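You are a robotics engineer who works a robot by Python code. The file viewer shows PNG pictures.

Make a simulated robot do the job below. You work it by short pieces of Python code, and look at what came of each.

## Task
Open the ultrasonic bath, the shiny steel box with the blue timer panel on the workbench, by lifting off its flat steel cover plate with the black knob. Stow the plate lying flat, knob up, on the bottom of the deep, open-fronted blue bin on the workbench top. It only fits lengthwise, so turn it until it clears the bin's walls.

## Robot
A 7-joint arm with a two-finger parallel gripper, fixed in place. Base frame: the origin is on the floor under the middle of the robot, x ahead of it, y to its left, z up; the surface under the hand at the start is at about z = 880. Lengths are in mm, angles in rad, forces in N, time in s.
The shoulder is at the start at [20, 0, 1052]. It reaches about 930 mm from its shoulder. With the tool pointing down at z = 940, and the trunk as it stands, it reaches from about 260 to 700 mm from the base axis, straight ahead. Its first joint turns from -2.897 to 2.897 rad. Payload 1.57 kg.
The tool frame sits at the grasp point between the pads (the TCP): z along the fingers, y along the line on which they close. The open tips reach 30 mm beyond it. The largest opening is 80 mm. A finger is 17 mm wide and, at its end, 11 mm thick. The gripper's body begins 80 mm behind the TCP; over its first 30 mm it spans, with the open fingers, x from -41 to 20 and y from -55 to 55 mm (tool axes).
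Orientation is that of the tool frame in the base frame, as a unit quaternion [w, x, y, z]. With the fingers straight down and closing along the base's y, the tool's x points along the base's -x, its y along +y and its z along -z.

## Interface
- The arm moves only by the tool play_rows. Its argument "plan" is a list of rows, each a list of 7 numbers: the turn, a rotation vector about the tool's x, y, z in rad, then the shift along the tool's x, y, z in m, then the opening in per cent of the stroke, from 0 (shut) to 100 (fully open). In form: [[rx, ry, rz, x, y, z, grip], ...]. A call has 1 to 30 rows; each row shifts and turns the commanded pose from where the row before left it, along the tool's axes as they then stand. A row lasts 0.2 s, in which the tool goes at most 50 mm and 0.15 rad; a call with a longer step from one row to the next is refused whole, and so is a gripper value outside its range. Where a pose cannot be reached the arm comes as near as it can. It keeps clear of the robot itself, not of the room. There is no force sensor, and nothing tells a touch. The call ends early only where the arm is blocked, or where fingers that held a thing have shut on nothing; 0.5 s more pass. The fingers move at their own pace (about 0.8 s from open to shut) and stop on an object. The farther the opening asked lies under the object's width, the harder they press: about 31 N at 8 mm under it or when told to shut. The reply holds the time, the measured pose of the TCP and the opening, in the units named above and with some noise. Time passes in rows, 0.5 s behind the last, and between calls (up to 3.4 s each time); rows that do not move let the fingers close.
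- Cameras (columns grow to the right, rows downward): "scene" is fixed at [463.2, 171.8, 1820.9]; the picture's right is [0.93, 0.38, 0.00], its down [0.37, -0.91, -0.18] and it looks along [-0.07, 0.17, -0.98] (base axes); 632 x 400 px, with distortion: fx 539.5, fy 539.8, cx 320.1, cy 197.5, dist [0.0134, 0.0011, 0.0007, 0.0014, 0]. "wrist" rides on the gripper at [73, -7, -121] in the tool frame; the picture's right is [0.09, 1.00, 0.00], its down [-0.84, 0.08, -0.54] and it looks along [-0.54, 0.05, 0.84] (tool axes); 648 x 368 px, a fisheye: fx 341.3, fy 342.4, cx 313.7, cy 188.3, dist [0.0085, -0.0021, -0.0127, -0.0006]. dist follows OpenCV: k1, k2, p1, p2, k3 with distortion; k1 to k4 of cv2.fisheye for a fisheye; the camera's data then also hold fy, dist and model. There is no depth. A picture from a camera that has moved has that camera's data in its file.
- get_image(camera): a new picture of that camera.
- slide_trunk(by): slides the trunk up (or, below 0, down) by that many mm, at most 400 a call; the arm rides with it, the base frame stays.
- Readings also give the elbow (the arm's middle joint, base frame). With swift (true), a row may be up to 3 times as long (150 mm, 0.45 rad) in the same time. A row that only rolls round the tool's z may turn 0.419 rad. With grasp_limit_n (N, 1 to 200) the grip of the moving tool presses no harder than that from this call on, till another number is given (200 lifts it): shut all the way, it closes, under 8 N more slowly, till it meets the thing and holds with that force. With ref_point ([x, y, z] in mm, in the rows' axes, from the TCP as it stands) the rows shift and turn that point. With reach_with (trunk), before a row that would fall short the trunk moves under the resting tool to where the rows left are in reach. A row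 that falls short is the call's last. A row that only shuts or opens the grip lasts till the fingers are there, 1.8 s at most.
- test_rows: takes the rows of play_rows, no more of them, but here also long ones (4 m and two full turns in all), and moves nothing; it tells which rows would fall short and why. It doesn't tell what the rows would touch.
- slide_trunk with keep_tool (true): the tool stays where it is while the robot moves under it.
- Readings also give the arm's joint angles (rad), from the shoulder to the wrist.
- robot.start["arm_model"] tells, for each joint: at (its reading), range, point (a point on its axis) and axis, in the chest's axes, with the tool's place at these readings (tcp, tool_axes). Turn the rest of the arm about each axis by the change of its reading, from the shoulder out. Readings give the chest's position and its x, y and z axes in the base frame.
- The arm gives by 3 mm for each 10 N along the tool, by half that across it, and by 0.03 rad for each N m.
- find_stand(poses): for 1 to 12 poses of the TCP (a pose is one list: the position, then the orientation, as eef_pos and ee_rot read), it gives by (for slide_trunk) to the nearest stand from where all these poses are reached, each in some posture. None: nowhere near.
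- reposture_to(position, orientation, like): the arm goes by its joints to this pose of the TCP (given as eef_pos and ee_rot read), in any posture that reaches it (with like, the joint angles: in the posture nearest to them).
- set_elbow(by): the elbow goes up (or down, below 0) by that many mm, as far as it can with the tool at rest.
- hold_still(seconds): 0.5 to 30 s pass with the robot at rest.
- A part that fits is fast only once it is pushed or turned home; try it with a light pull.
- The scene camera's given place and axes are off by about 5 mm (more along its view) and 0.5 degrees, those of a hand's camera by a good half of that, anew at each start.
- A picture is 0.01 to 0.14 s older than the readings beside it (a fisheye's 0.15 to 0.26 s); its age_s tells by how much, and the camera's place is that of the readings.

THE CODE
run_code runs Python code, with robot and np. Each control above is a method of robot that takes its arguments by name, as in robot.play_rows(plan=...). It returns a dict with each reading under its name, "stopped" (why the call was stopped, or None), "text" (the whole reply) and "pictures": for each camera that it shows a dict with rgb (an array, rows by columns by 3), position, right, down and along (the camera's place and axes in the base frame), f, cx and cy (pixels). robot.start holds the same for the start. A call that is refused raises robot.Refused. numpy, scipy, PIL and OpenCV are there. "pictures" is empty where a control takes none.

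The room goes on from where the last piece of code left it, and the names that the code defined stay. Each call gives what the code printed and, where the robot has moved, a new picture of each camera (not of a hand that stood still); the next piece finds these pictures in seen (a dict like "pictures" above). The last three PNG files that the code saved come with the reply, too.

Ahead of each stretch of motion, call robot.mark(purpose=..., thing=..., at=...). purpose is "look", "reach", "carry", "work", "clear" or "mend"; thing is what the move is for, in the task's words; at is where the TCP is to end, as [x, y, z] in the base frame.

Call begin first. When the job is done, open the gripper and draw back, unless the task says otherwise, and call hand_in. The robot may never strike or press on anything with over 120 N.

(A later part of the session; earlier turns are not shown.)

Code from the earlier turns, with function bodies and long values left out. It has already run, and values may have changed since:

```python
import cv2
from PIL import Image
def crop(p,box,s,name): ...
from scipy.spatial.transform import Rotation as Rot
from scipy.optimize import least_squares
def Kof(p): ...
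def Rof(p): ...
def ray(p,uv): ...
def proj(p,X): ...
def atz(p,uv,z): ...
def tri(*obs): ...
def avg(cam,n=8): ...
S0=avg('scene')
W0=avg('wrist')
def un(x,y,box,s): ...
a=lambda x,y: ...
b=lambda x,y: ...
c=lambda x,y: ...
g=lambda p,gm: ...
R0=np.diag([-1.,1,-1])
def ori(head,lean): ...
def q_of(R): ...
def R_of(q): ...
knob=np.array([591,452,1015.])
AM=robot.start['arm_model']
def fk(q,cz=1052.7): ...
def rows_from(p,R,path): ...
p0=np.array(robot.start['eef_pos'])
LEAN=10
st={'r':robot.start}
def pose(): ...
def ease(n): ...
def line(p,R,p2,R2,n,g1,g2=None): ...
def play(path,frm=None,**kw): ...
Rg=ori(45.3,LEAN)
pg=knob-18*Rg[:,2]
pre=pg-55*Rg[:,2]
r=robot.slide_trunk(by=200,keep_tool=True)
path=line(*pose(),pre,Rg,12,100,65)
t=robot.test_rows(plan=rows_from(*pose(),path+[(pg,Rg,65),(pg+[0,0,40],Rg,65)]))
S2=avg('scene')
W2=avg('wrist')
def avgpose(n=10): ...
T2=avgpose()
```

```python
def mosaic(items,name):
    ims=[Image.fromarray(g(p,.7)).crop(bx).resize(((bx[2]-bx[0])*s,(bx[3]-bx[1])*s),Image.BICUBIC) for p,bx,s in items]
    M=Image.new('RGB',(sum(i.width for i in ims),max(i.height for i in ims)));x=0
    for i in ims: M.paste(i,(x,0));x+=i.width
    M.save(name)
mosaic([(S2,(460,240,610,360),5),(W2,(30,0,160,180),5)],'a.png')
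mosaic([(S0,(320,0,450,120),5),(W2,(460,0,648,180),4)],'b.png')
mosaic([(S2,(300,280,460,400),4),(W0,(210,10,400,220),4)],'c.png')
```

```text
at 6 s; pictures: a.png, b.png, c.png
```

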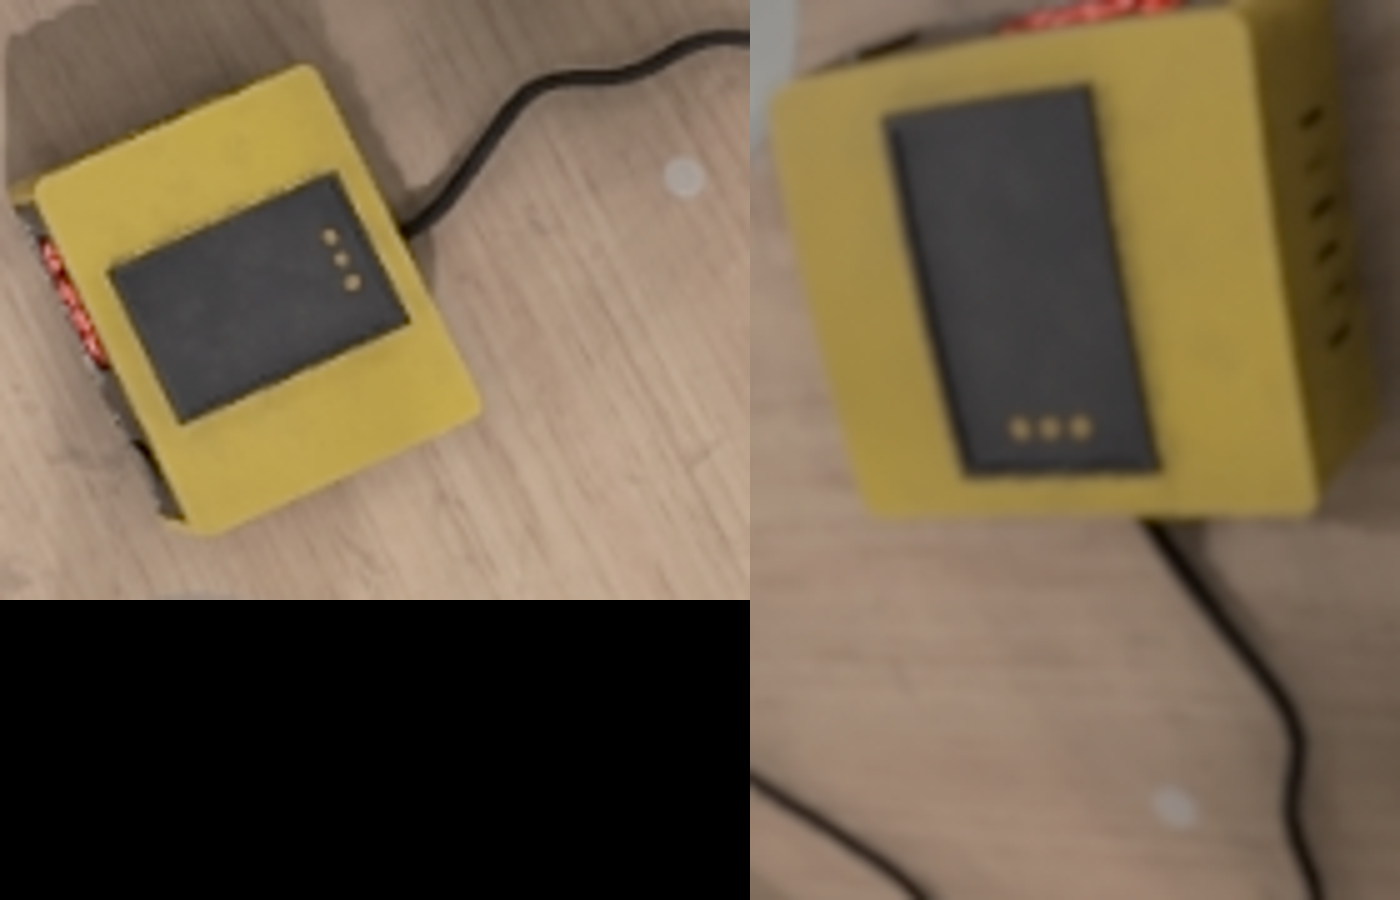

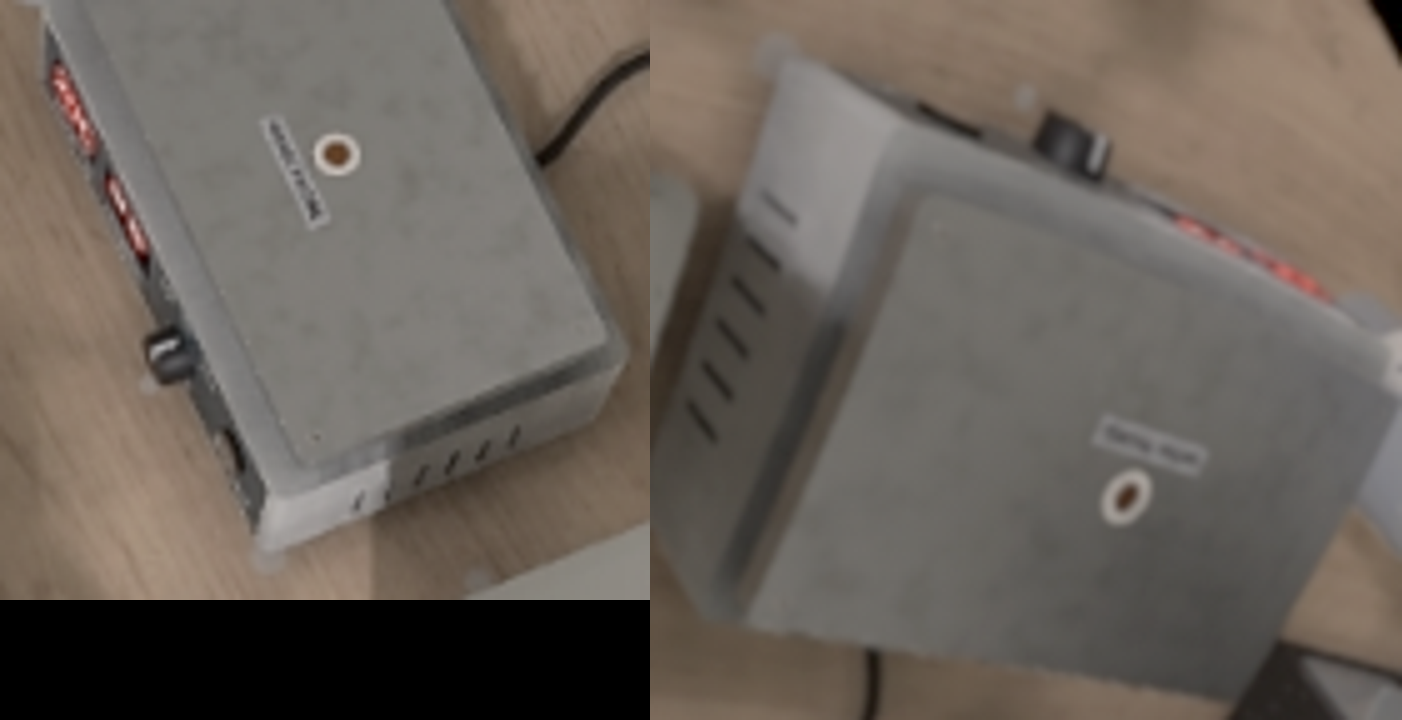

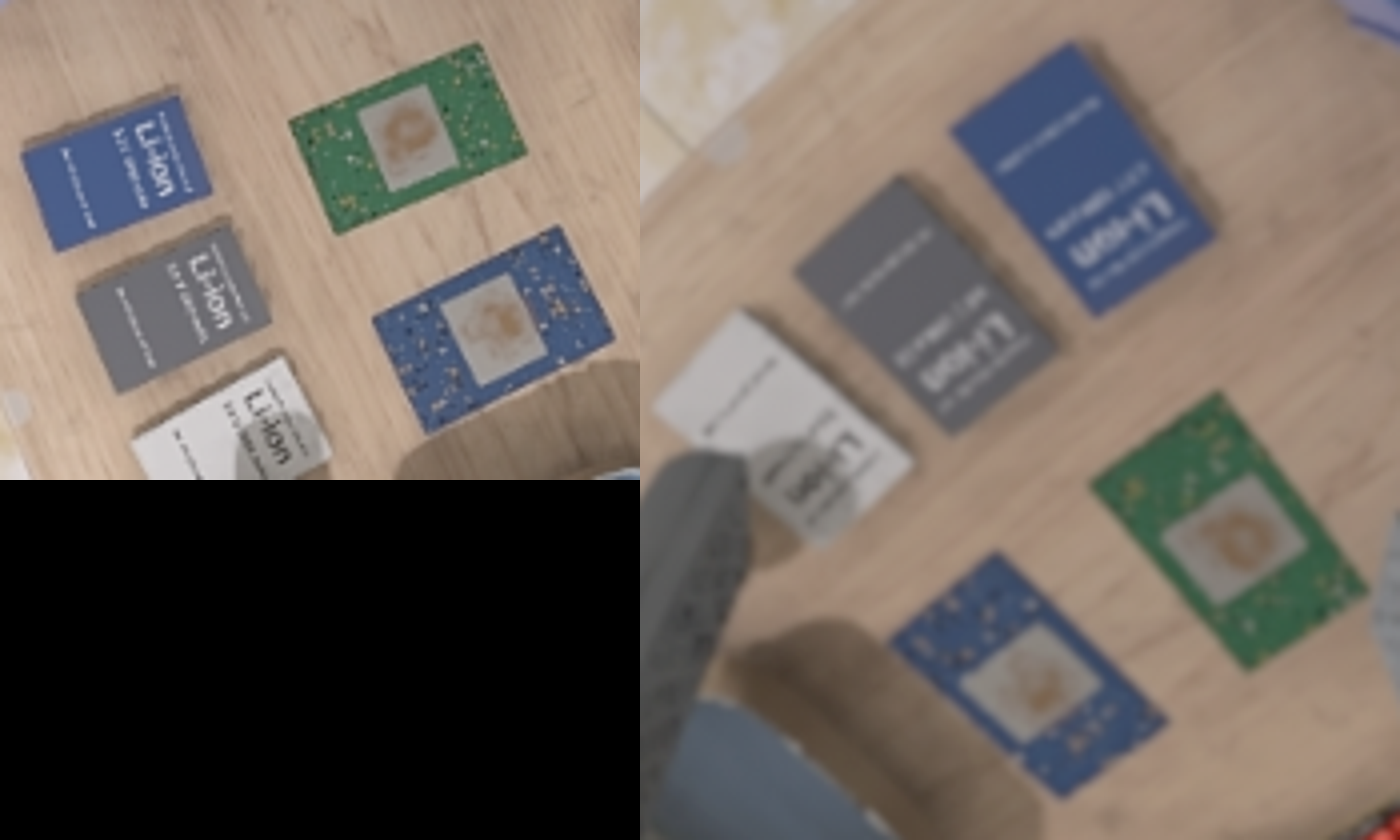

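```python
sa=lambda x,y:un(x,y,(460,240),5); wa=lambda x,y:un(x-750,y,(30,0),5)
sb=lambda x,y:un(x,y,(320,0),5); wb=lambda x,y:un(x-650,y,(460,0),4)
sc=lambda x,y:un(x,y,(300,280),4); wc=lambda x,y:un(x-640,y,(210,10),4)
w2=lambda x,y:un(x,y,(160,0),4); w2b=lambda x,y:un(x,y,(235,80),8)
OB={
'knobtop':{'S':b(517,467),'W0':un(505,535,(550,190),20),'W2':w2b(648,354)},
'pin':{'S':sa(341,259),'W2':wa(1050,428),'W0':c(209,1067)},
'y1':{'S':sa(108,271),'W2':wa(1090,85),'W0':c(177,924)},
'y2':{'S':sa(182,425),'W2':wa(883,118),'W0':c(51,997)},
'y3':{'S':sa(411,322),'W2':wa(964,477),'W0':c(165,1113)},
'y4':{'S':sa(335,171),'W2':wa(1163,470)},
'spot':{'S':sa(684,177),'W2':wa(1175,807)},
'spot2':{'S':sb(148,386),'W2':wb(1025,97),'W0':c(1020,139)},
'dot':{'S':sb(337,154),'W2':wb(1127,497)},
'g1':{'S':sc(289,121),'W0':wc(1220,390)},'g2':{'S':sc(337,236),'W0':wc(1088,484)},'g3':{'S':sc(528,153),'W0':wc(1249,672)},'g4':{'S':sc(479,41),'W0':wc(1371,594)},
'b1':{'S':sc(372,316),'W0':wc(998,549)},'b3':{'S':sc(616,340),'W0':wc(1062,801)},'b4':{'S':sc(559,224),'W0':wc(1170,720)},
'l1':{'S':sc(22,152),'W0':wc(1075,41)},'l2':{'S':sc(57,252),'W0':wc(949,130)},'l3':{'S':sc(213,193),'W0':wc(1098,319)},'l4':{'S':sc(178,95),'W0':wc(1217,238)},
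'w1':{'S':sc(132,440),'W0':wc(740,311)},
'binfloor':{'S':a(644,241),'W0':c(720,60)},
'panelTL':{'S':b(119,370),'W0':c(855,441),'W2':w2(1078,60)},
}
CAM={'S':S0,'W0':W0,'W2':W2}
def adj(p,x):
    R=Rof(p);q=dict(p);q['position']=p['position']+R@x[:3];R=R@Rot.from_rotvec(np.radians(x[3:6])).as_matrix()
    q['right'],q['down'],q['along']=R.T;return q
def BA(OB,CAM,tips):
    names=list(OB);X0=np.array([tri(*[(CAM[k],uv) for k,uv in OB[n].items()])[0] for n in names]);wk=[k for k in CAM if k!='S']
    def cams(x):
        C={'S':adj(CAM['S'],x[:6])}
        for i,k in enumerate(wk): C[k]=adj(adj(CAM[k],x[6:12]),x[12+6*i:18+6*i])
        return C
    m=12+6*len(wk)
    def res(x):
        C=cams(x);X=x[m+2:].reshape(-1,3);r=[x[:6]/[4,4,7,.4,.4,.4],x[6:12]/[2,2,3,.25,.25,.25],x[12:m]/np.tile([.3,.3,.3,.07,.07,.07],len(wk))]
        for n,Xi in zip(names,X):
            for k,uv in OB[n].items(): r.append((proj(C[k],Xi)[0]-uv)/.4)
        D=dict(zip(names,X))
        r.append([(D['spot'][2]-D['spot2'][2])/.5]+[(D[k][2]-D['spot'][2]-1.5)/1 for k in ('g1','g2','g3','g4','b1','b3','b4')])
        for k,(p,R),w,l,rr in tips:
            for s,uv in ((-1,l),(1,rr)): r.append((proj(C[k],p+R@[x[m],s*w/2,x[m+1]])[0]-uv)/1.)
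        r.append([(x[m]-5)/3,(x[m+1]-29.5)/1])
        return np.concatenate(r)
    s=least_squares(res,np.r_[np.zeros(m),5,30,X0.ravel()],loss='soft_l1')
    sd=np.sqrt(np.diag(np.linalg.inv(s.jac.T@s.jac)))
    print('cost',s.cost,len(s.fun)-len(s.x),s.x[:m+2]);X=s.x[m+2:].reshape(-1,3)
    for n,Xi,e in zip(names,X,sd[m+2:].reshape(-1,3)): print(n,Xi,e)
    return cams(s.x),dict(zip(names,X)),s.x
tips=[('W2',T2,53.1,w2b(229,364),w2b(1103,442))]
C,X,xx=BA(OB,CAM,tips)
for n,s,w0,w in [('NL',b(148,262),c(1003,530),w2(1255,180)),('NR',b(450,900),c(537,877),w2(47,60)),('FR',b(860,725),c(630,1075),w2(118,662))]:
    print(n,tri((C['S'],s),(C['W0'],w0),(C['W2'],w)))
kt=X['knobtop']
print('knob dia',np.linalg.norm(atz(C['W2'],w2b(511,348),kt[2])-atz(C['W2'],w2b(785,358),kt[2])))
```

```text
cost 11.23395539292634 49 [ 1.09   1.706 -1.717  0.251  0.23   0.327 -1.404 -0.279 -0.935 -0.082
  0.199 -0.017  0.027  0.029 -0.05  -0.028  0.004  0.011 -0.053 -0.036
  0.04   0.021  0.008 -0.012  9.127 29.517]
knobtop [ 594.751  454.734 1018.987] [1.602 1.791 2.51 ]
pin [780.594 313.699 914.054] [2.691 1.77  2.598]
y1 [710.479 281.342 914.206] [2.419 1.5   2.569]
y2 [748.583 243.3   913.967] [2.671 1.522 2.611]
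y3 [807.201 302.282 914.845] [2.864 1.816 2.634]
y4 [770.2   340.171 912.797] [2.731 1.824 2.825]
spot [896.591 391.082 872.553] [3.297 2.412 2.659]
spot2 [365.15  574.747 872.567] [1.049 2.136 2.666]
dot [403.44  646.919 947.649] [1.2   2.668 2.813]
g1 [555.841 190.551 874.185] [2.076 1.046 2.819]
g2 [591.451 153.53  874.072] [2.281 1.089 2.811]
g3 [655.207 215.918 873.872] [2.414 1.297 2.805]
g4 [620.448 252.208 874.201] [2.206 1.329 2.808]
b1 [616.704 127.519 874.062] [2.434 1.153 2.81 ]
b3 [715.169 157.386 873.956] [2.782 1.345 2.797]
b4 [677.26  192.19  873.662] [2.588 1.402 2.84 ]
l1 [454.258 135.834 883.261] [1.949 0.887 8.517]
l2 [483.286 103.093 878.817] [2.191 1.033 7.22 ]
l3 [535.621 150.548 880.25 ] [2.261 0.988 4.68 ]
l4 [507.404 182.513 879.167] [2.054 1.05  4.907]
w1 [539.835  45.255 884.003] [2.527 1.267 4.685]
binfloor [388.585 413.446 875.497] [1.363 2.117 3.916]
panelTL [493.964 474.27  924.107] [1.179 1.78  2.86 ]
NL (array([488.653, 478.512, 997.84 ]), [1.1, 1.7, 1.7])
NR (array([ 618.242,  347.771, 1000.074]), [0.6, 0.5, 0.8])
FR (array([702.915, 430.787, 996.186]), [0.0, 0.6, 0.6])
knob dia 20.74298268015661
at 6 s; pictures: none, as the robot has not moved
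```

```python
knob=np.array([594.6,454.6,1014.3]);pg=knob-19*Rg[:,2]
robot.mark(purpose='reach',thing='black knob of the steel cover plate',at=[float(v) for v in pg])
play(line(*pose(),pg,Rg,7,65,50))
W3=avg('wrist');S3=avg('scene');T3=pose()
crop(g(W3,.7),(90,0,560,260),3,'a.png')
crop(g(W3,.5),(235,90,405,210),8,'b.png')
c3=adj(W3,xx[6:12]);print('pred knob top',proj(c3,kt))
```

```text
clock: 8.1
eef_pos: [593.3, 453.7, 1034.5]
ee_rot: [0.08, -0.384, 0.919, 0.032]
gripper_width: 39.0
joint angles: [-0.586, 1.304, 0.284, 0.557, -0.278, 1.131, -0.051]
elbow: [312.2, 202.0, 1315.2]
joints allow a turn about the tool's z of: [3.142, -2.967]
trunk travel left (down, up): [-432.0, 48.0]
chest position: [-0.4, 0.3, 1250.8]
chest axes: [[1.0, 0.0, 0.0001], [0.0, 1.0, 0.0001], [-0.0001, -0.0001, 1.0]]
err [1.021 1.445 1.489] [-0.186 -0.028  0.042]
pred knob top [[316.537 158.849]]
at 8 s; pictures: scene, wrist, a.png, b.png
```

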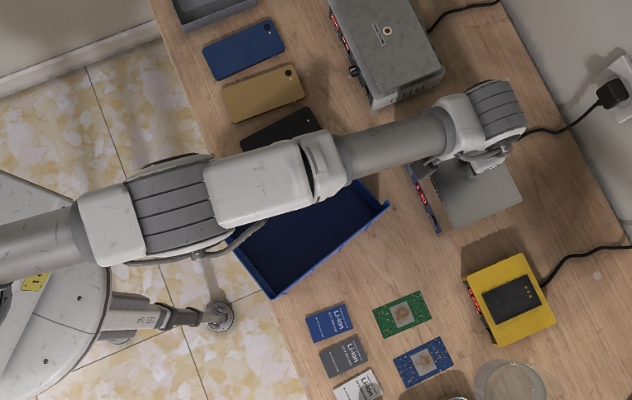

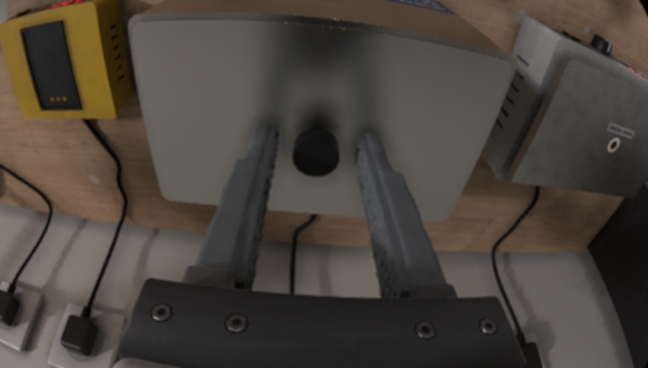

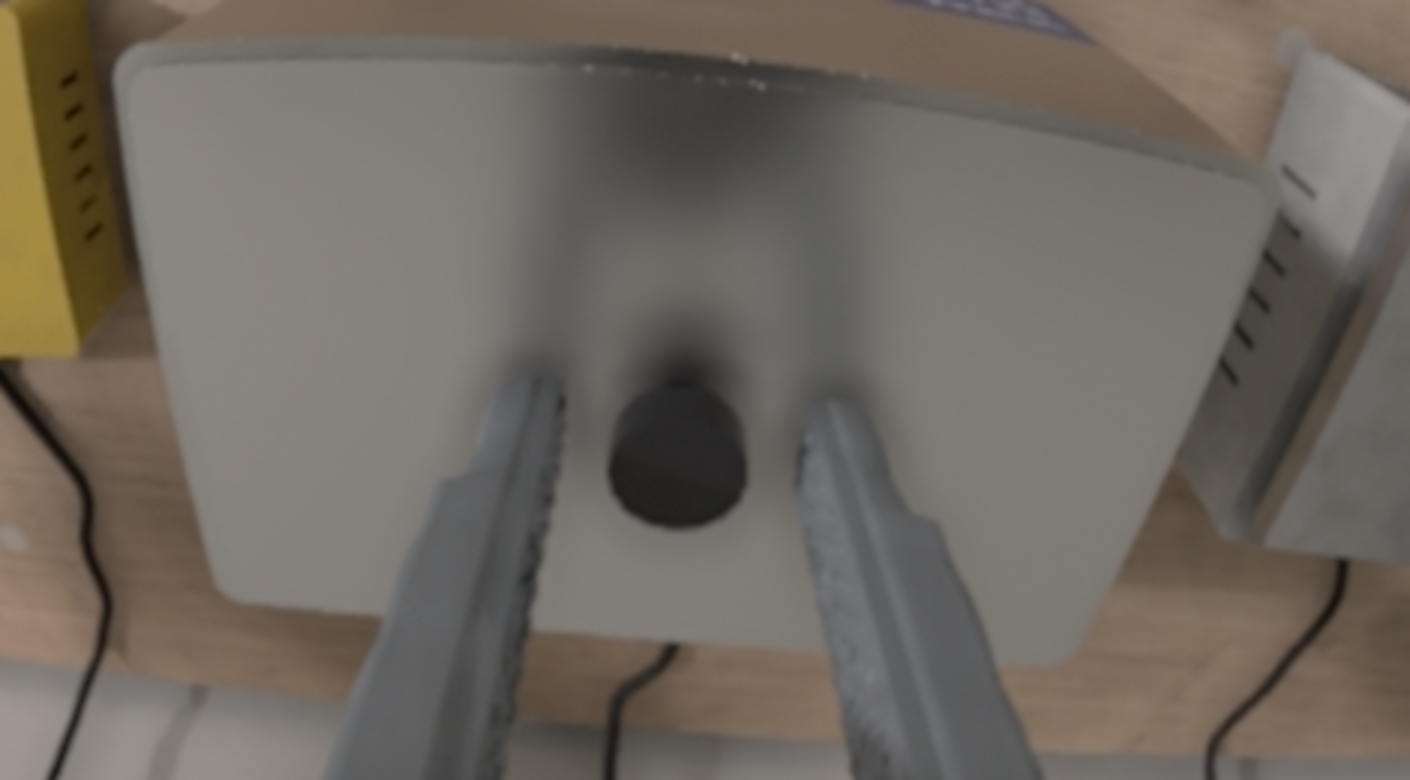

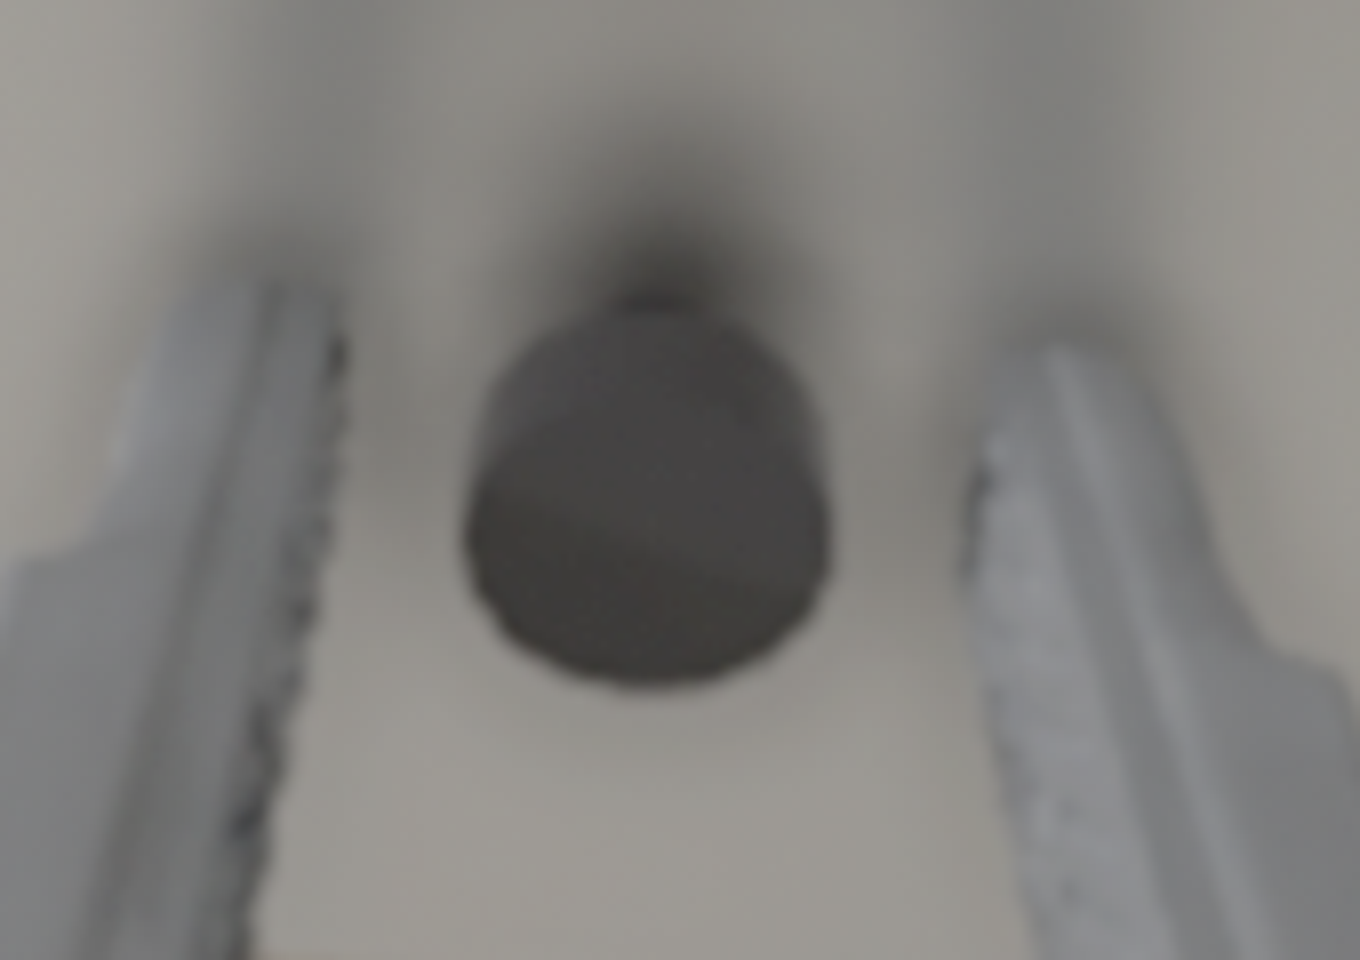

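```python
w3=lambda x,y:un(x,y,(90,0),3); w3b=lambda x,y:un(x,y,(235,90),8)
def cen(p,uv,r,fn):
    x,y=int(round(uv[0])),int(round(uv[1]));A=fn(p['rgb'][y-r:y+r+1,x-r:x+r+1].astype(float));A=np.clip(A-(A.max()+np.median(A))/2,0,None)
    yy,x_=np.mgrid[-r:r+1,-r:r+1];return (x+(A*x_).sum()/A.sum(),y+(A*yy).sum()/A.sum())
OB['knobtop']['W3']=w3b(648,548)
OB['spot']['W3']=cen(W3,(94,179),8,lambda A:A[...,2])
OB['pin']['W3']=cen(W3,(58.5,98.5),3,lambda A:A[...,0])
OB['dot']['W3']=cen(W3,(613,145),10,lambda A:A[...,0])
OB['panelTL']['W3']=w3(1098,43)
for n in OB:
    if 'W3' in OB[n]: print(n,OB[n]['W3'],proj(c3,X[n]))
CAM['W3']=W3
C,X,xx=BA(OB,CAM,tips)
kt=X['knobtop'];print('knob top in tool',T3[1].T@(kt-T3[0]))
print('knob dia',np.linalg.norm(atz(C['W3'],w3b(464,535),kt[2])-atz(C['W3'],w3b(833,548),kt[2])))
E={'near':[(200,64),(400,62),(588,68),(760,86),(1000,125),(1200,172)],'far':[(260,604),(370,616),(560,633),(780,648),(1030,665)],'r':[(133,130),(163,350),(205,540)],'l':[(1250,250),(1180,430),(1100,610)]}
def fitrect(cam,E,z,x0):
    def res(x):
        u=np.array([np.cos(x[2]),np.sin(x[2])]);v=np.array([-u[1],u[0]]);r=[]
        for k,(d,s) in dict(near=(-u,x[3]),far=(u,x[3]),r=(-v,x[4]),l=(v,x[4])).items():
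            r+=[(atz(cam,uv,z)[:2]-x[:2])@d-s/2 for uv in E[k]]
        return r
    s=least_squares(res,x0);return s.x,np.std(s.fun)
for z in (995,997,999,1001):
    x,e=fitrect(C['W3'],{k:[w3(*u) for u in v] for k,v in E.items()},z,[594,454,.79,110,180]);print(z,x,np.degrees(x[2]),e)
```

```text
knobtop (315.5625, 158.0625) [[316.537 158.849]]
pin (np.float64(57.94505494505494), np.float64(98.57692307692308)) [[57.488 98.849]]
spot (np.float64(93.64244186046511), np.float64(179.00872093023256)) [[ 93.865 179.596]]
dot (np.float64(613.3052936910805), np.float64(143.3451776649746)) [[613.802 144.985]]
panelTL (455.6666666666667, 14.0) [[456.097  14.983]]
cost 13.484471704178628 59 [ 1.148  1.563 -1.518  0.228  0.229  0.315 -1.197 -0.111 -0.879 -0.084
  0.161 -0.032  0.014  0.03  -0.07  -0.025  0.005  0.007 -0.146 -0.159
  0.123  0.065  0.009 -0.041  0.1    0.117 -0.055 -0.034 -0.004  0.028
  9.171 29.553]
knobtop [ 594.805  454.513 1019.148] [1.463 1.626 2.307]
pin [780.954 313.743 913.624] [2.383 1.661 2.345]
y1 [710.534 281.21  914.328] [2.199 1.431 2.411]
y2 [748.622 243.182 914.157] [2.428 1.464 2.46 ]
y3 [807.231 302.16  914.967] [2.591 1.726 2.485]
y4 [770.22  340.039 912.901] [2.494 1.721 2.695]
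spot [896.539 390.786 872.643] [2.916 2.219 2.419]
spot2 [365.39  574.255 872.647] [0.956 1.934 2.427]
dot [403.151 647.256 946.363] [1.11  2.234 2.399]
g1 [555.975 190.438 874.283] [1.924 1.02  2.596]
g2 [591.587 153.427 874.168] [2.103 1.066 2.588]
g3 [655.314 215.799 873.968] [2.199 1.256 2.583]
g4 [620.552 252.073 874.297] [2.019 1.277 2.585]
b1 [616.843 127.42  874.159] [2.238 1.124 2.587]
b3 [715.283 157.286 874.055] [2.521 1.314 2.578]
b4 [677.371 192.079 873.759] [2.357 1.368 2.62 ]
l1 [454.405 135.738 883.595] [1.857 0.847 8.412]
l2 [483.454 102.993 878.829] [2.085 0.992 7.105]
l3 [535.751 150.448 880.415] [2.133 0.963 4.555]
l4 [507.524 182.39  879.419] [1.94  1.021 4.777]
w1 [540.013  45.151 884.036] [2.388 1.216 4.55 ]
binfloor [388.775 413.204 875.581] [1.315 2.028 3.717]
panelTL [494.028 473.948 924.293] [1.055 1.531 2.52 ]
knob top in tool [ 1.025 -0.458 15.406]
knob dia 20.920179054932408
995 [597.444 457.903   0.785 115.669 186.813] 44.98467734847589 0.6070669982633408
997 [596.582 456.866   0.785 114.093 184.268] 44.98467734983356 0.5987968222578735
999 [595.719 455.83    0.785 112.517 181.723] 44.984677349280965 0.5905266462523949
1001 [594.857 454.794   0.785 110.941 179.178] 44.98467734644703 0.5822564702469286
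at 8 s; pictures: none, as the robot has not moved
```

```python
p,R=pose()
robot.mark(purpose='reach',thing='black knob of the steel cover plate',at=[float(v) for v in p])
r=robot.play_rows(plan=[[0,0,0,0,0,0,0]]);st['r']=r;print(r['text'])
W4=avg('wrist',4);T4=pose()
if 16<r['gripper_width']<23:
    p,R=pose();up=p+[-1,-1,45]
    robot.mark(purpose='carry',thing='steel cover plate',at=[float(v) for v in up])
    play(line(p,R,up,R,6,0))
    W5=avg('wrist');S5=avg('scene');T5=pose()
    crop(g(W4,.7),(90,0,560,260),3,'a.png')
    crop(g(W5,.7),(90,0,560,260),3,'b.png')
    crop(g(S5,.7),(380,50,560,250),5,'c.png')
```

```text
clock: 8.7
eef_pos: [593.1, 453.8, 1034.6]
ee_rot: [0.079, -0.384, 0.919, 0.033]
gripper_width: 20.9
joint angles: [-0.586, 1.302, 0.286, 0.559, -0.278, 1.129, -0.051]
elbow: [312.2, 202.0, 1315.2]
joints allow a turn about the tool's z of: [3.142, -2.967]
trunk travel left (down, up): [-432.0, 48.0]
chest position: [-0.5, 0.3, 1250.8]
chest axes: [[1.0, 0.0, 0.0002], [0.0, 1.0, 0.0001], [-0.0002, -0.0001, 1.0]]
clock: 10.2
eef_pos: [590.9, 450.7, 1079.6]
ee_rot: [0.08, -0.384, 0.919, 0.032]
gripper_width: 20.9
joint angles: [-0.585, 1.237, 0.288, 0.56, -0.269, 1.192, -0.052]
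elbow: [307.7, 200.7, 1337.6]
joints allow a turn about the tool's z of: [3.142, -2.967]
trunk travel left (down, up): [-432.0, 48.0]
chest position: [-0.2, 0.5, 1250.8]
chest axes: [[1.0, 0.0, -0.0001], [0.0, 1.0, -0.0001], [0.0001, 0.0001, 1.0]]
err [-1.2 -2.1  0. ] [-0.061 -0.149 -0.013]
at 10 s; pictures: scene, wrist, a.png, b.png, c.png
```

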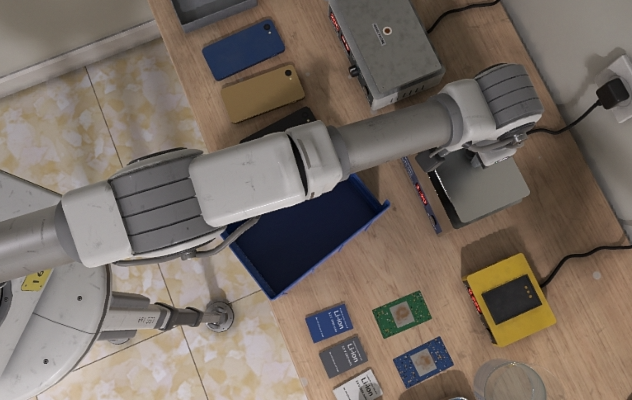

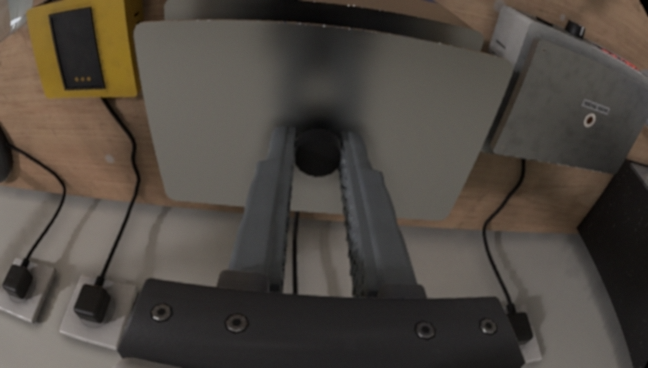

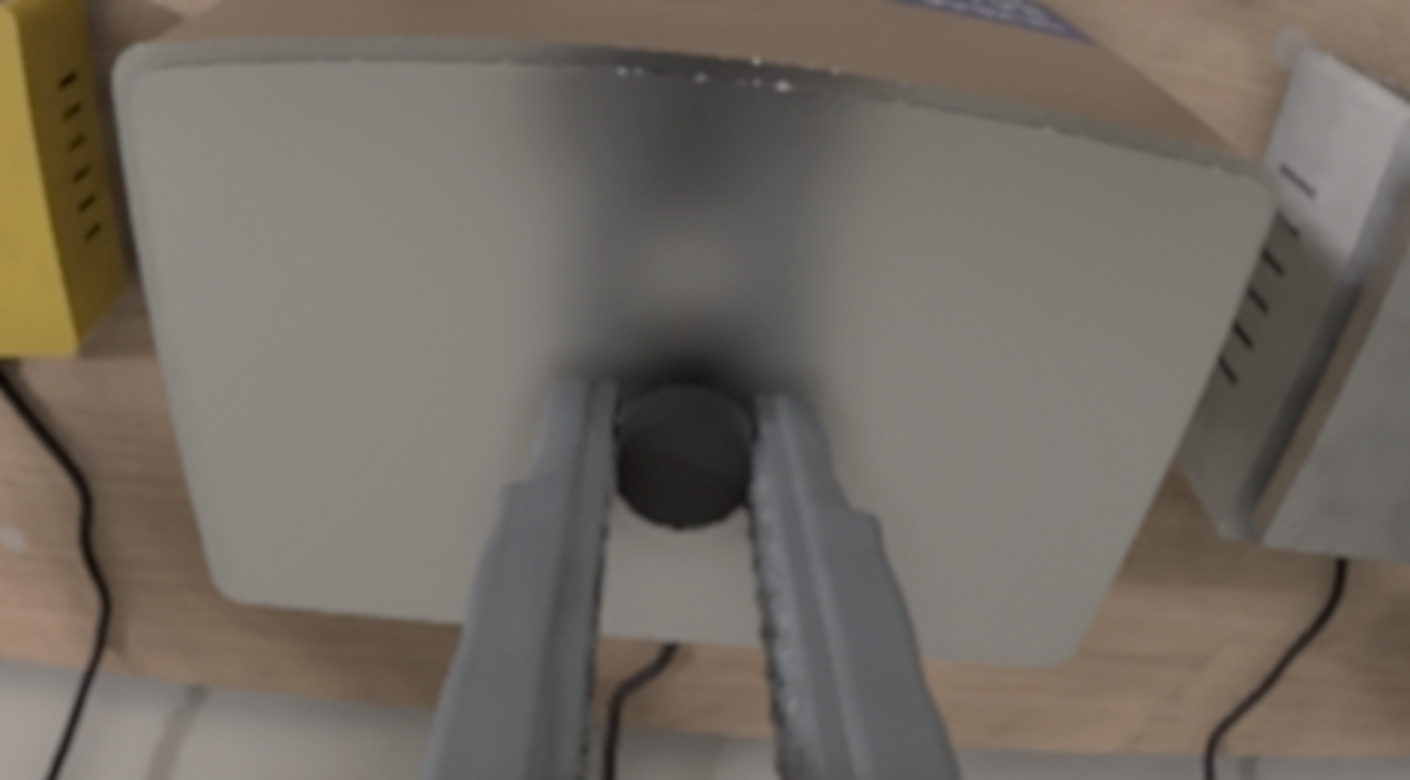

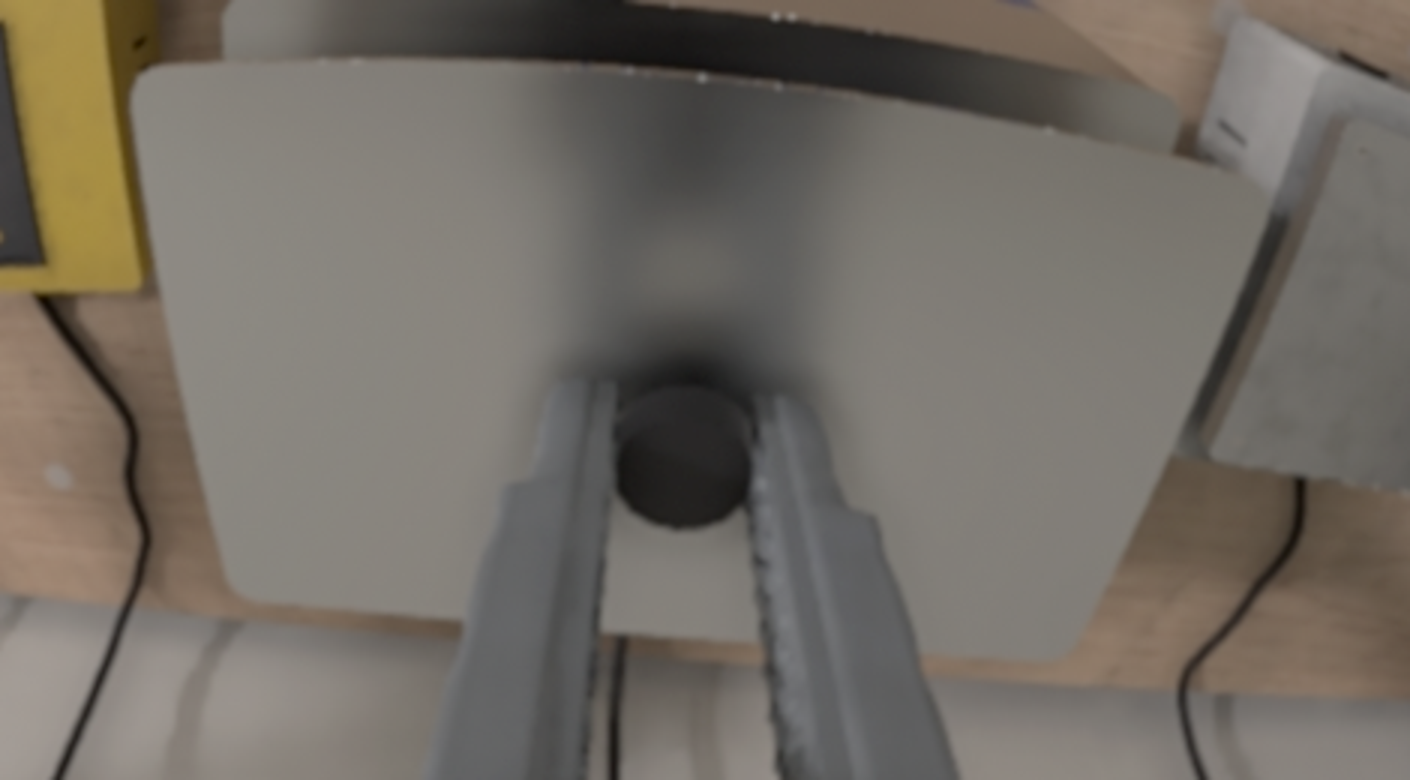

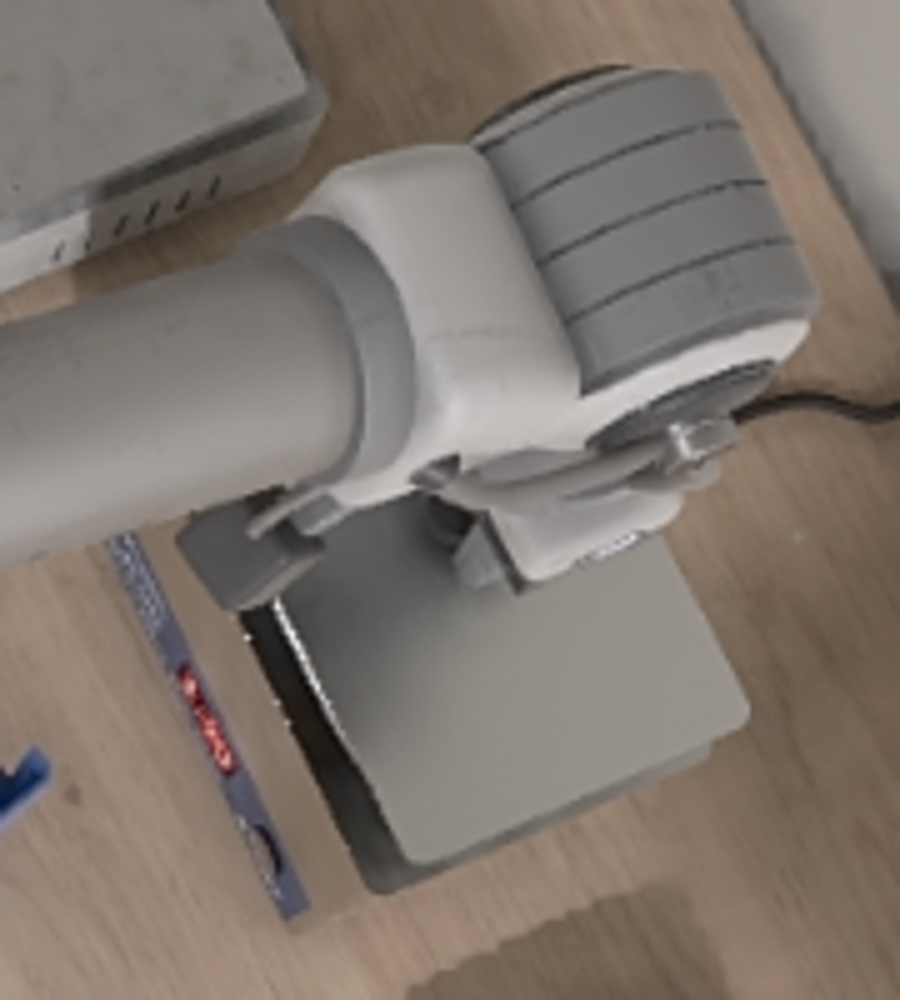

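```python
c5=adj(W5,xx[6:12])
E5={'near':[(200,63),(400,59),(588,66),(780,86),(1000,120),(1200,165)],'far':[(270,602),(440,619),(620,635),(740,642),(1030,660)],'r':[(135,130),(170,350),(217,540)],'l':[(1254,250),(1183,430),(1095,610)]}
for z in (1043,1045,1047):
    x,e=fitrect(c5,{k:[w3(*u) for u in v] for k,v in E5.items()},z,[594,454,.79,110,180]);print(z,x,np.degrees(x[2]),e,T5[1].T@(np.r_[x[:2],z]-T5[0]))
print('knob',T5[0]+T5[1]@[1.0,0.3,15.4])
for n,s,w in [('bin ear R',a(945,470),c(680,530)),('bin ear L',a(660,122),c(985,150)),('bin lip L',a(670,195),c(850,112)),('bin lip R',a(908,475),c(597,425))]:
    print(n,*tri((C['S'],s),(C['W0'],w)))
for z in (995,1000):
    B={n:atz(C['S'],a(*uv),z) for n,uv in dict(BL=(66,573),BR=(357,951),FR=(950,478),FL=(652,116)).items()}
    bc=np.mean(list(B.values()),0);print(z,bc)
    for p,q in [('BL','BR'),('FL','FR'),('BL','FL'),('BR','FR')]:
        d=B[q]-B[p];print(p,q,np.linalg.norm(d),np.degrees(np.arctan2(d[1],d[0])))
ang=np.radians(60.4);U=np.array([[np.cos(ang),np.sin(ang),0],[-np.sin(ang),np.cos(ang),0],[0,0,1]])
for n,uv,z in [('flFL',(644,241),875.5),('flL',(155,620),875.5),('flF',(875,525),875.5),('inBL',(105,572),990),('inBR',(380,920),990),('lipL',(670,195),945),('lipR',(908,475),945)]: print(n,U@(atz(C['S'],a(*uv),z)-bc))
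for n in B: print(n,U@(B[n]-bc))
```

```text
1043 [592.229 453.221   0.788 112.345 180.812] 45.14320333007019 0.2644135139709068 [ 3.598  0.923 36.522]
1045 [591.38  452.185   0.788 110.775 178.287] 45.143203329866694 0.26072031875138335 [ 4.568  0.793 34.323]
1047 [590.532 451.148   0.788 109.206 175.762] 45.143203330034744 0.2570271235318814 [ 5.538  0.662 32.125]
knob [ 591.881  452.063 1064.256]
bin ear R [ 510.947  346.99  1002.743] [0.1, 0.1]
bin ear L [389.468 419.929 997.586] [1.8, 1.8]
bin lip L [394.788 413.037 945.887] [0.6, 0.6]
bin lip R [503.899 353.228 944.524] [0.6, 0.6]
995 [391.546 282.812 995.   ]
BL BR 146.91832563141077 -29.51528579848281
FL FR 149.27998462947215 -30.02244282923985
BL FL 233.80840525310484 60.78889801710925
BR FR 232.48643826061914 60.21004066325084
1000 [ 391.989  282.133 1000.   ]
BL BR 146.03017742957775 -29.515285798482797
FL FR 148.37755976621196 -30.02244282923983
BL FL 232.3949905969919 60.78889801710924
BR FR 231.0810151372317 60.21004066325084
flFL [ 111.45    68.667 -124.5  ]
flL [-109.738   68.775 -124.5  ]
flF [ 110.325  -63.604 -124.5  ]
inBL [-106.99    67.825  -10.   ]
inBR [-105.336  -69.72   -10.   ]
lipL [115.652  61.923 -55.   ]
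lipR [116.932 -61.59  -55.   ]
BL [-115.975   72.812    0.   ]
BR [-115.759  -73.218    0.   ]
FR [115.32  -73.984   0.   ]
FL [116.414  74.39    0.   ]
at 10 s; pictures: none, as the robot has not moved
```

```python
lid_t=np.array([4.2,0.8,35.4])
Rb=ori(45.3-74.7,LEAN)
hov=np.array([393.2,284.3,1032])-Rb@lid_t
low=np.array([393.2,284.3,877])-Rb@lid_t
path=line(*pose(),hov,Rb,15,0)
t=robot.test_rows(plan=rows_from(*pose(),path+[(low,Rb,0)]));print(t['text'])
if 'every row is in reach' in t['text']:
    robot.mark(purpose='carry',thing='steel cover plate',at=[float(v) for v in hov])
    play(path)
    W6=avg('wrist');S6=avg('scene');T6=pose()
    crop(g(W6,.7),(0,0,648,368),2,'a.png')
    crop(g(S6,.7),(190,100,420,330),5,'b.png')
```

```text
every row is in reach
clock: 13.6
eef_pos: [390.4, 287.1, 1066.6]
ee_rot: [0.085, 0.253, 0.963, -0.025]
gripper_width: 20.9
joint angles: [-0.857, 0.569, -0.148, 1.923, -0.155, 0.609, 1.375]
elbow: [171.3, 162.7, 1537.3]
joints allow a turn about the tool's z of: [2.618, -5.061]
trunk travel left (down, up): [-432.0, 48.0]
chest position: [-0.6, 0.1, 1251.8]
chest axes: [[1.0, 0.0, 0.0], [0.0, 1.0, -0.0001], [0.0, 0.0001, 1.0]]
err [-0.655  2.51  -0.992] [-0.338  0.    -0.066]
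at 14 s; pictures: scene, wrist, a.png, b.png
```

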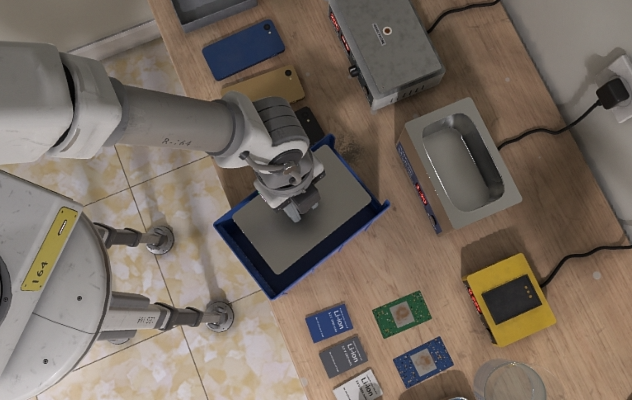

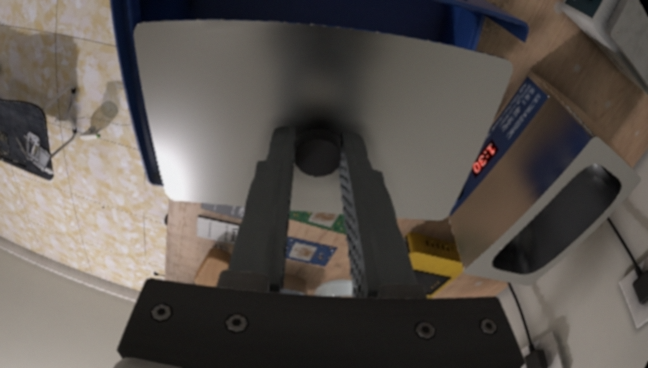

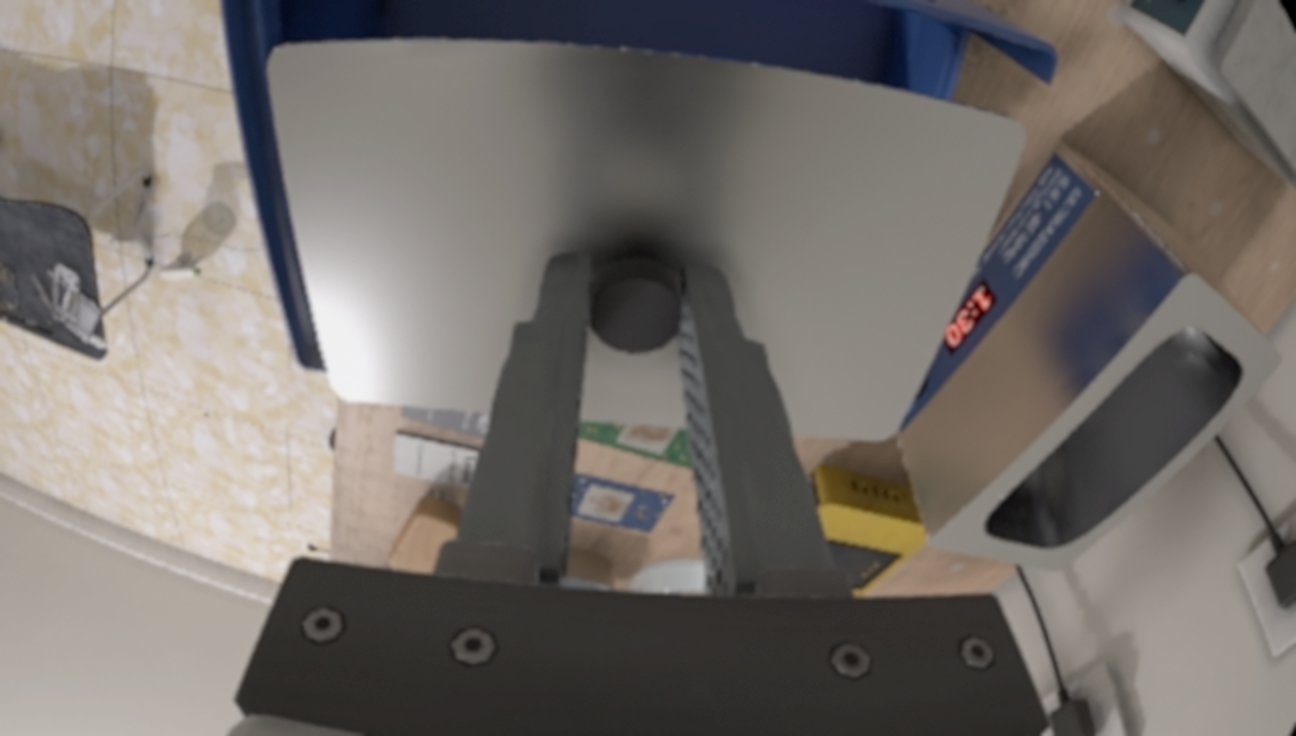

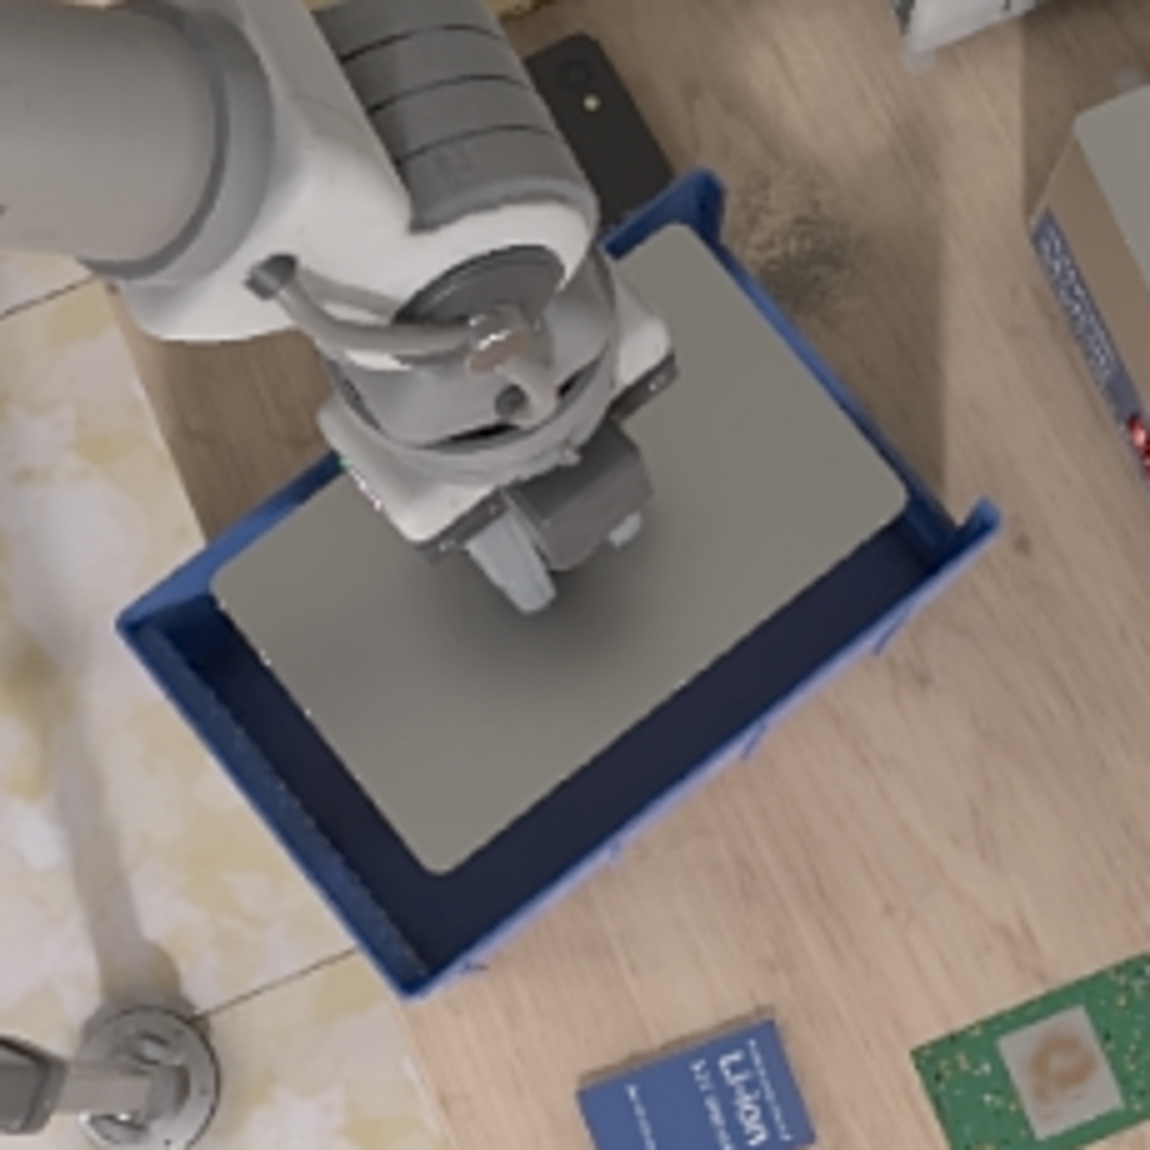

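```python
s6=lambda x,y:un(x,y,(190,100),5); w6=lambda x,y:un(x,y,(0,0),2)
c6=adj(W6,xx[6:12])
lc=T6[0]+T6[1]@lid_t;print('lid centre by arm',lc,U@(lc-bc))
E6={'near':[(235,553),(330,481),(620,259),(655,233)],'far':[(470,860),(683,683),(890,518)],'r':[(224,607),(307,713),(412,855)],'l':[(705,242),(800,355),(895,472)]}
x,e=fitrect(C['S'],{k:[s6(*u) for u in v] for k,v in E6.items()},lc[2],[393,284,-.5,110,180]);print(x,np.degrees(x[2]),e,U@(np.r_[x[:2],lc[2]]-bc))
for n,o in dict(BR=[(C['S'],a(357,951)),(c6,w6(299,368))],earL=[(C['S'],a(660,122)),(C['W0'],c(985,150)),(c6,w6(1055,62))],lipL=[(C['S'],a(670,195)),(C['W0'],c(850,112)),(c6,w6(970,35))]).items():
    Xp,e=tri(*o);print(n,Xp,e,U@(Xp-bc))
print('panelTL',proj(c6,X['panelTL']),w6(1096,193),'b3',proj(c6,X['b3']),w6(651,531),'b4',proj(c6,X['b4']),w6(674,496))
def overlay(p,cam,polys,box,s,name,gm=.6):
    im=np.array(Image.fromarray(g(p,gm)).crop(box).resize(((box[2]-box[0])*s,(box[3]-box[1])*s),Image.BICUBIC))
    for P_,col in polys:
        pts=np.concatenate([np.linspace(P_[i],P_[(i+1)%len(P_)],30) for i in range(len(P_))])
        for u in (proj(cam,pts)-box[:2]+.5)*s: cv2.circle(im,(int(u[0]),int(u[1])),1,col,-1)
    Image.fromarray(im).save(name)
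def brect(u0,u1,v0,v1,z): return [np.r_[bc[:2],0]+U.T@[u,v,z] for u,v in ((u0,v0),(u1,v0),(u1,v1),(u0,v1))]
polys=[(brect(-116,116,-73.5,73.5,1000),(255,0,0)),(brect(-111,111,-68.5,68.5,875.5),(0,255,0))]
overlay(W6,c6,polys,(90,0,560,260),3,'a.png')
```

```text
lid centre by arm [ 392.544  286.597 1031.011] [ 4.155  1.723 31.011]
[391.386 287.634  -0.517 113.392 181.738] -29.635645224615978 0.49032549294749905 [ 4.485  3.241 31.011]
BR [ 398.214  145.138 1001.188] [0.4, 0.4] [-116.043  -73.08     1.188]
earL [389.746 418.523 998.705] [2.2, 1.7, 1.2] [117.482  69.319  -1.295]
lipL [395.093 411.514 947.774] [1.0, 0.7, 0.9] [114.028  61.208 -52.226]
panelTL [[549.238  94.892]] (547.75, 96.25) b3 [[327.071 266.387]] (325.25, 265.25) b4 [[339.235 247.321]] (336.75, 247.75)
at 14 s; pictures: a.png
```

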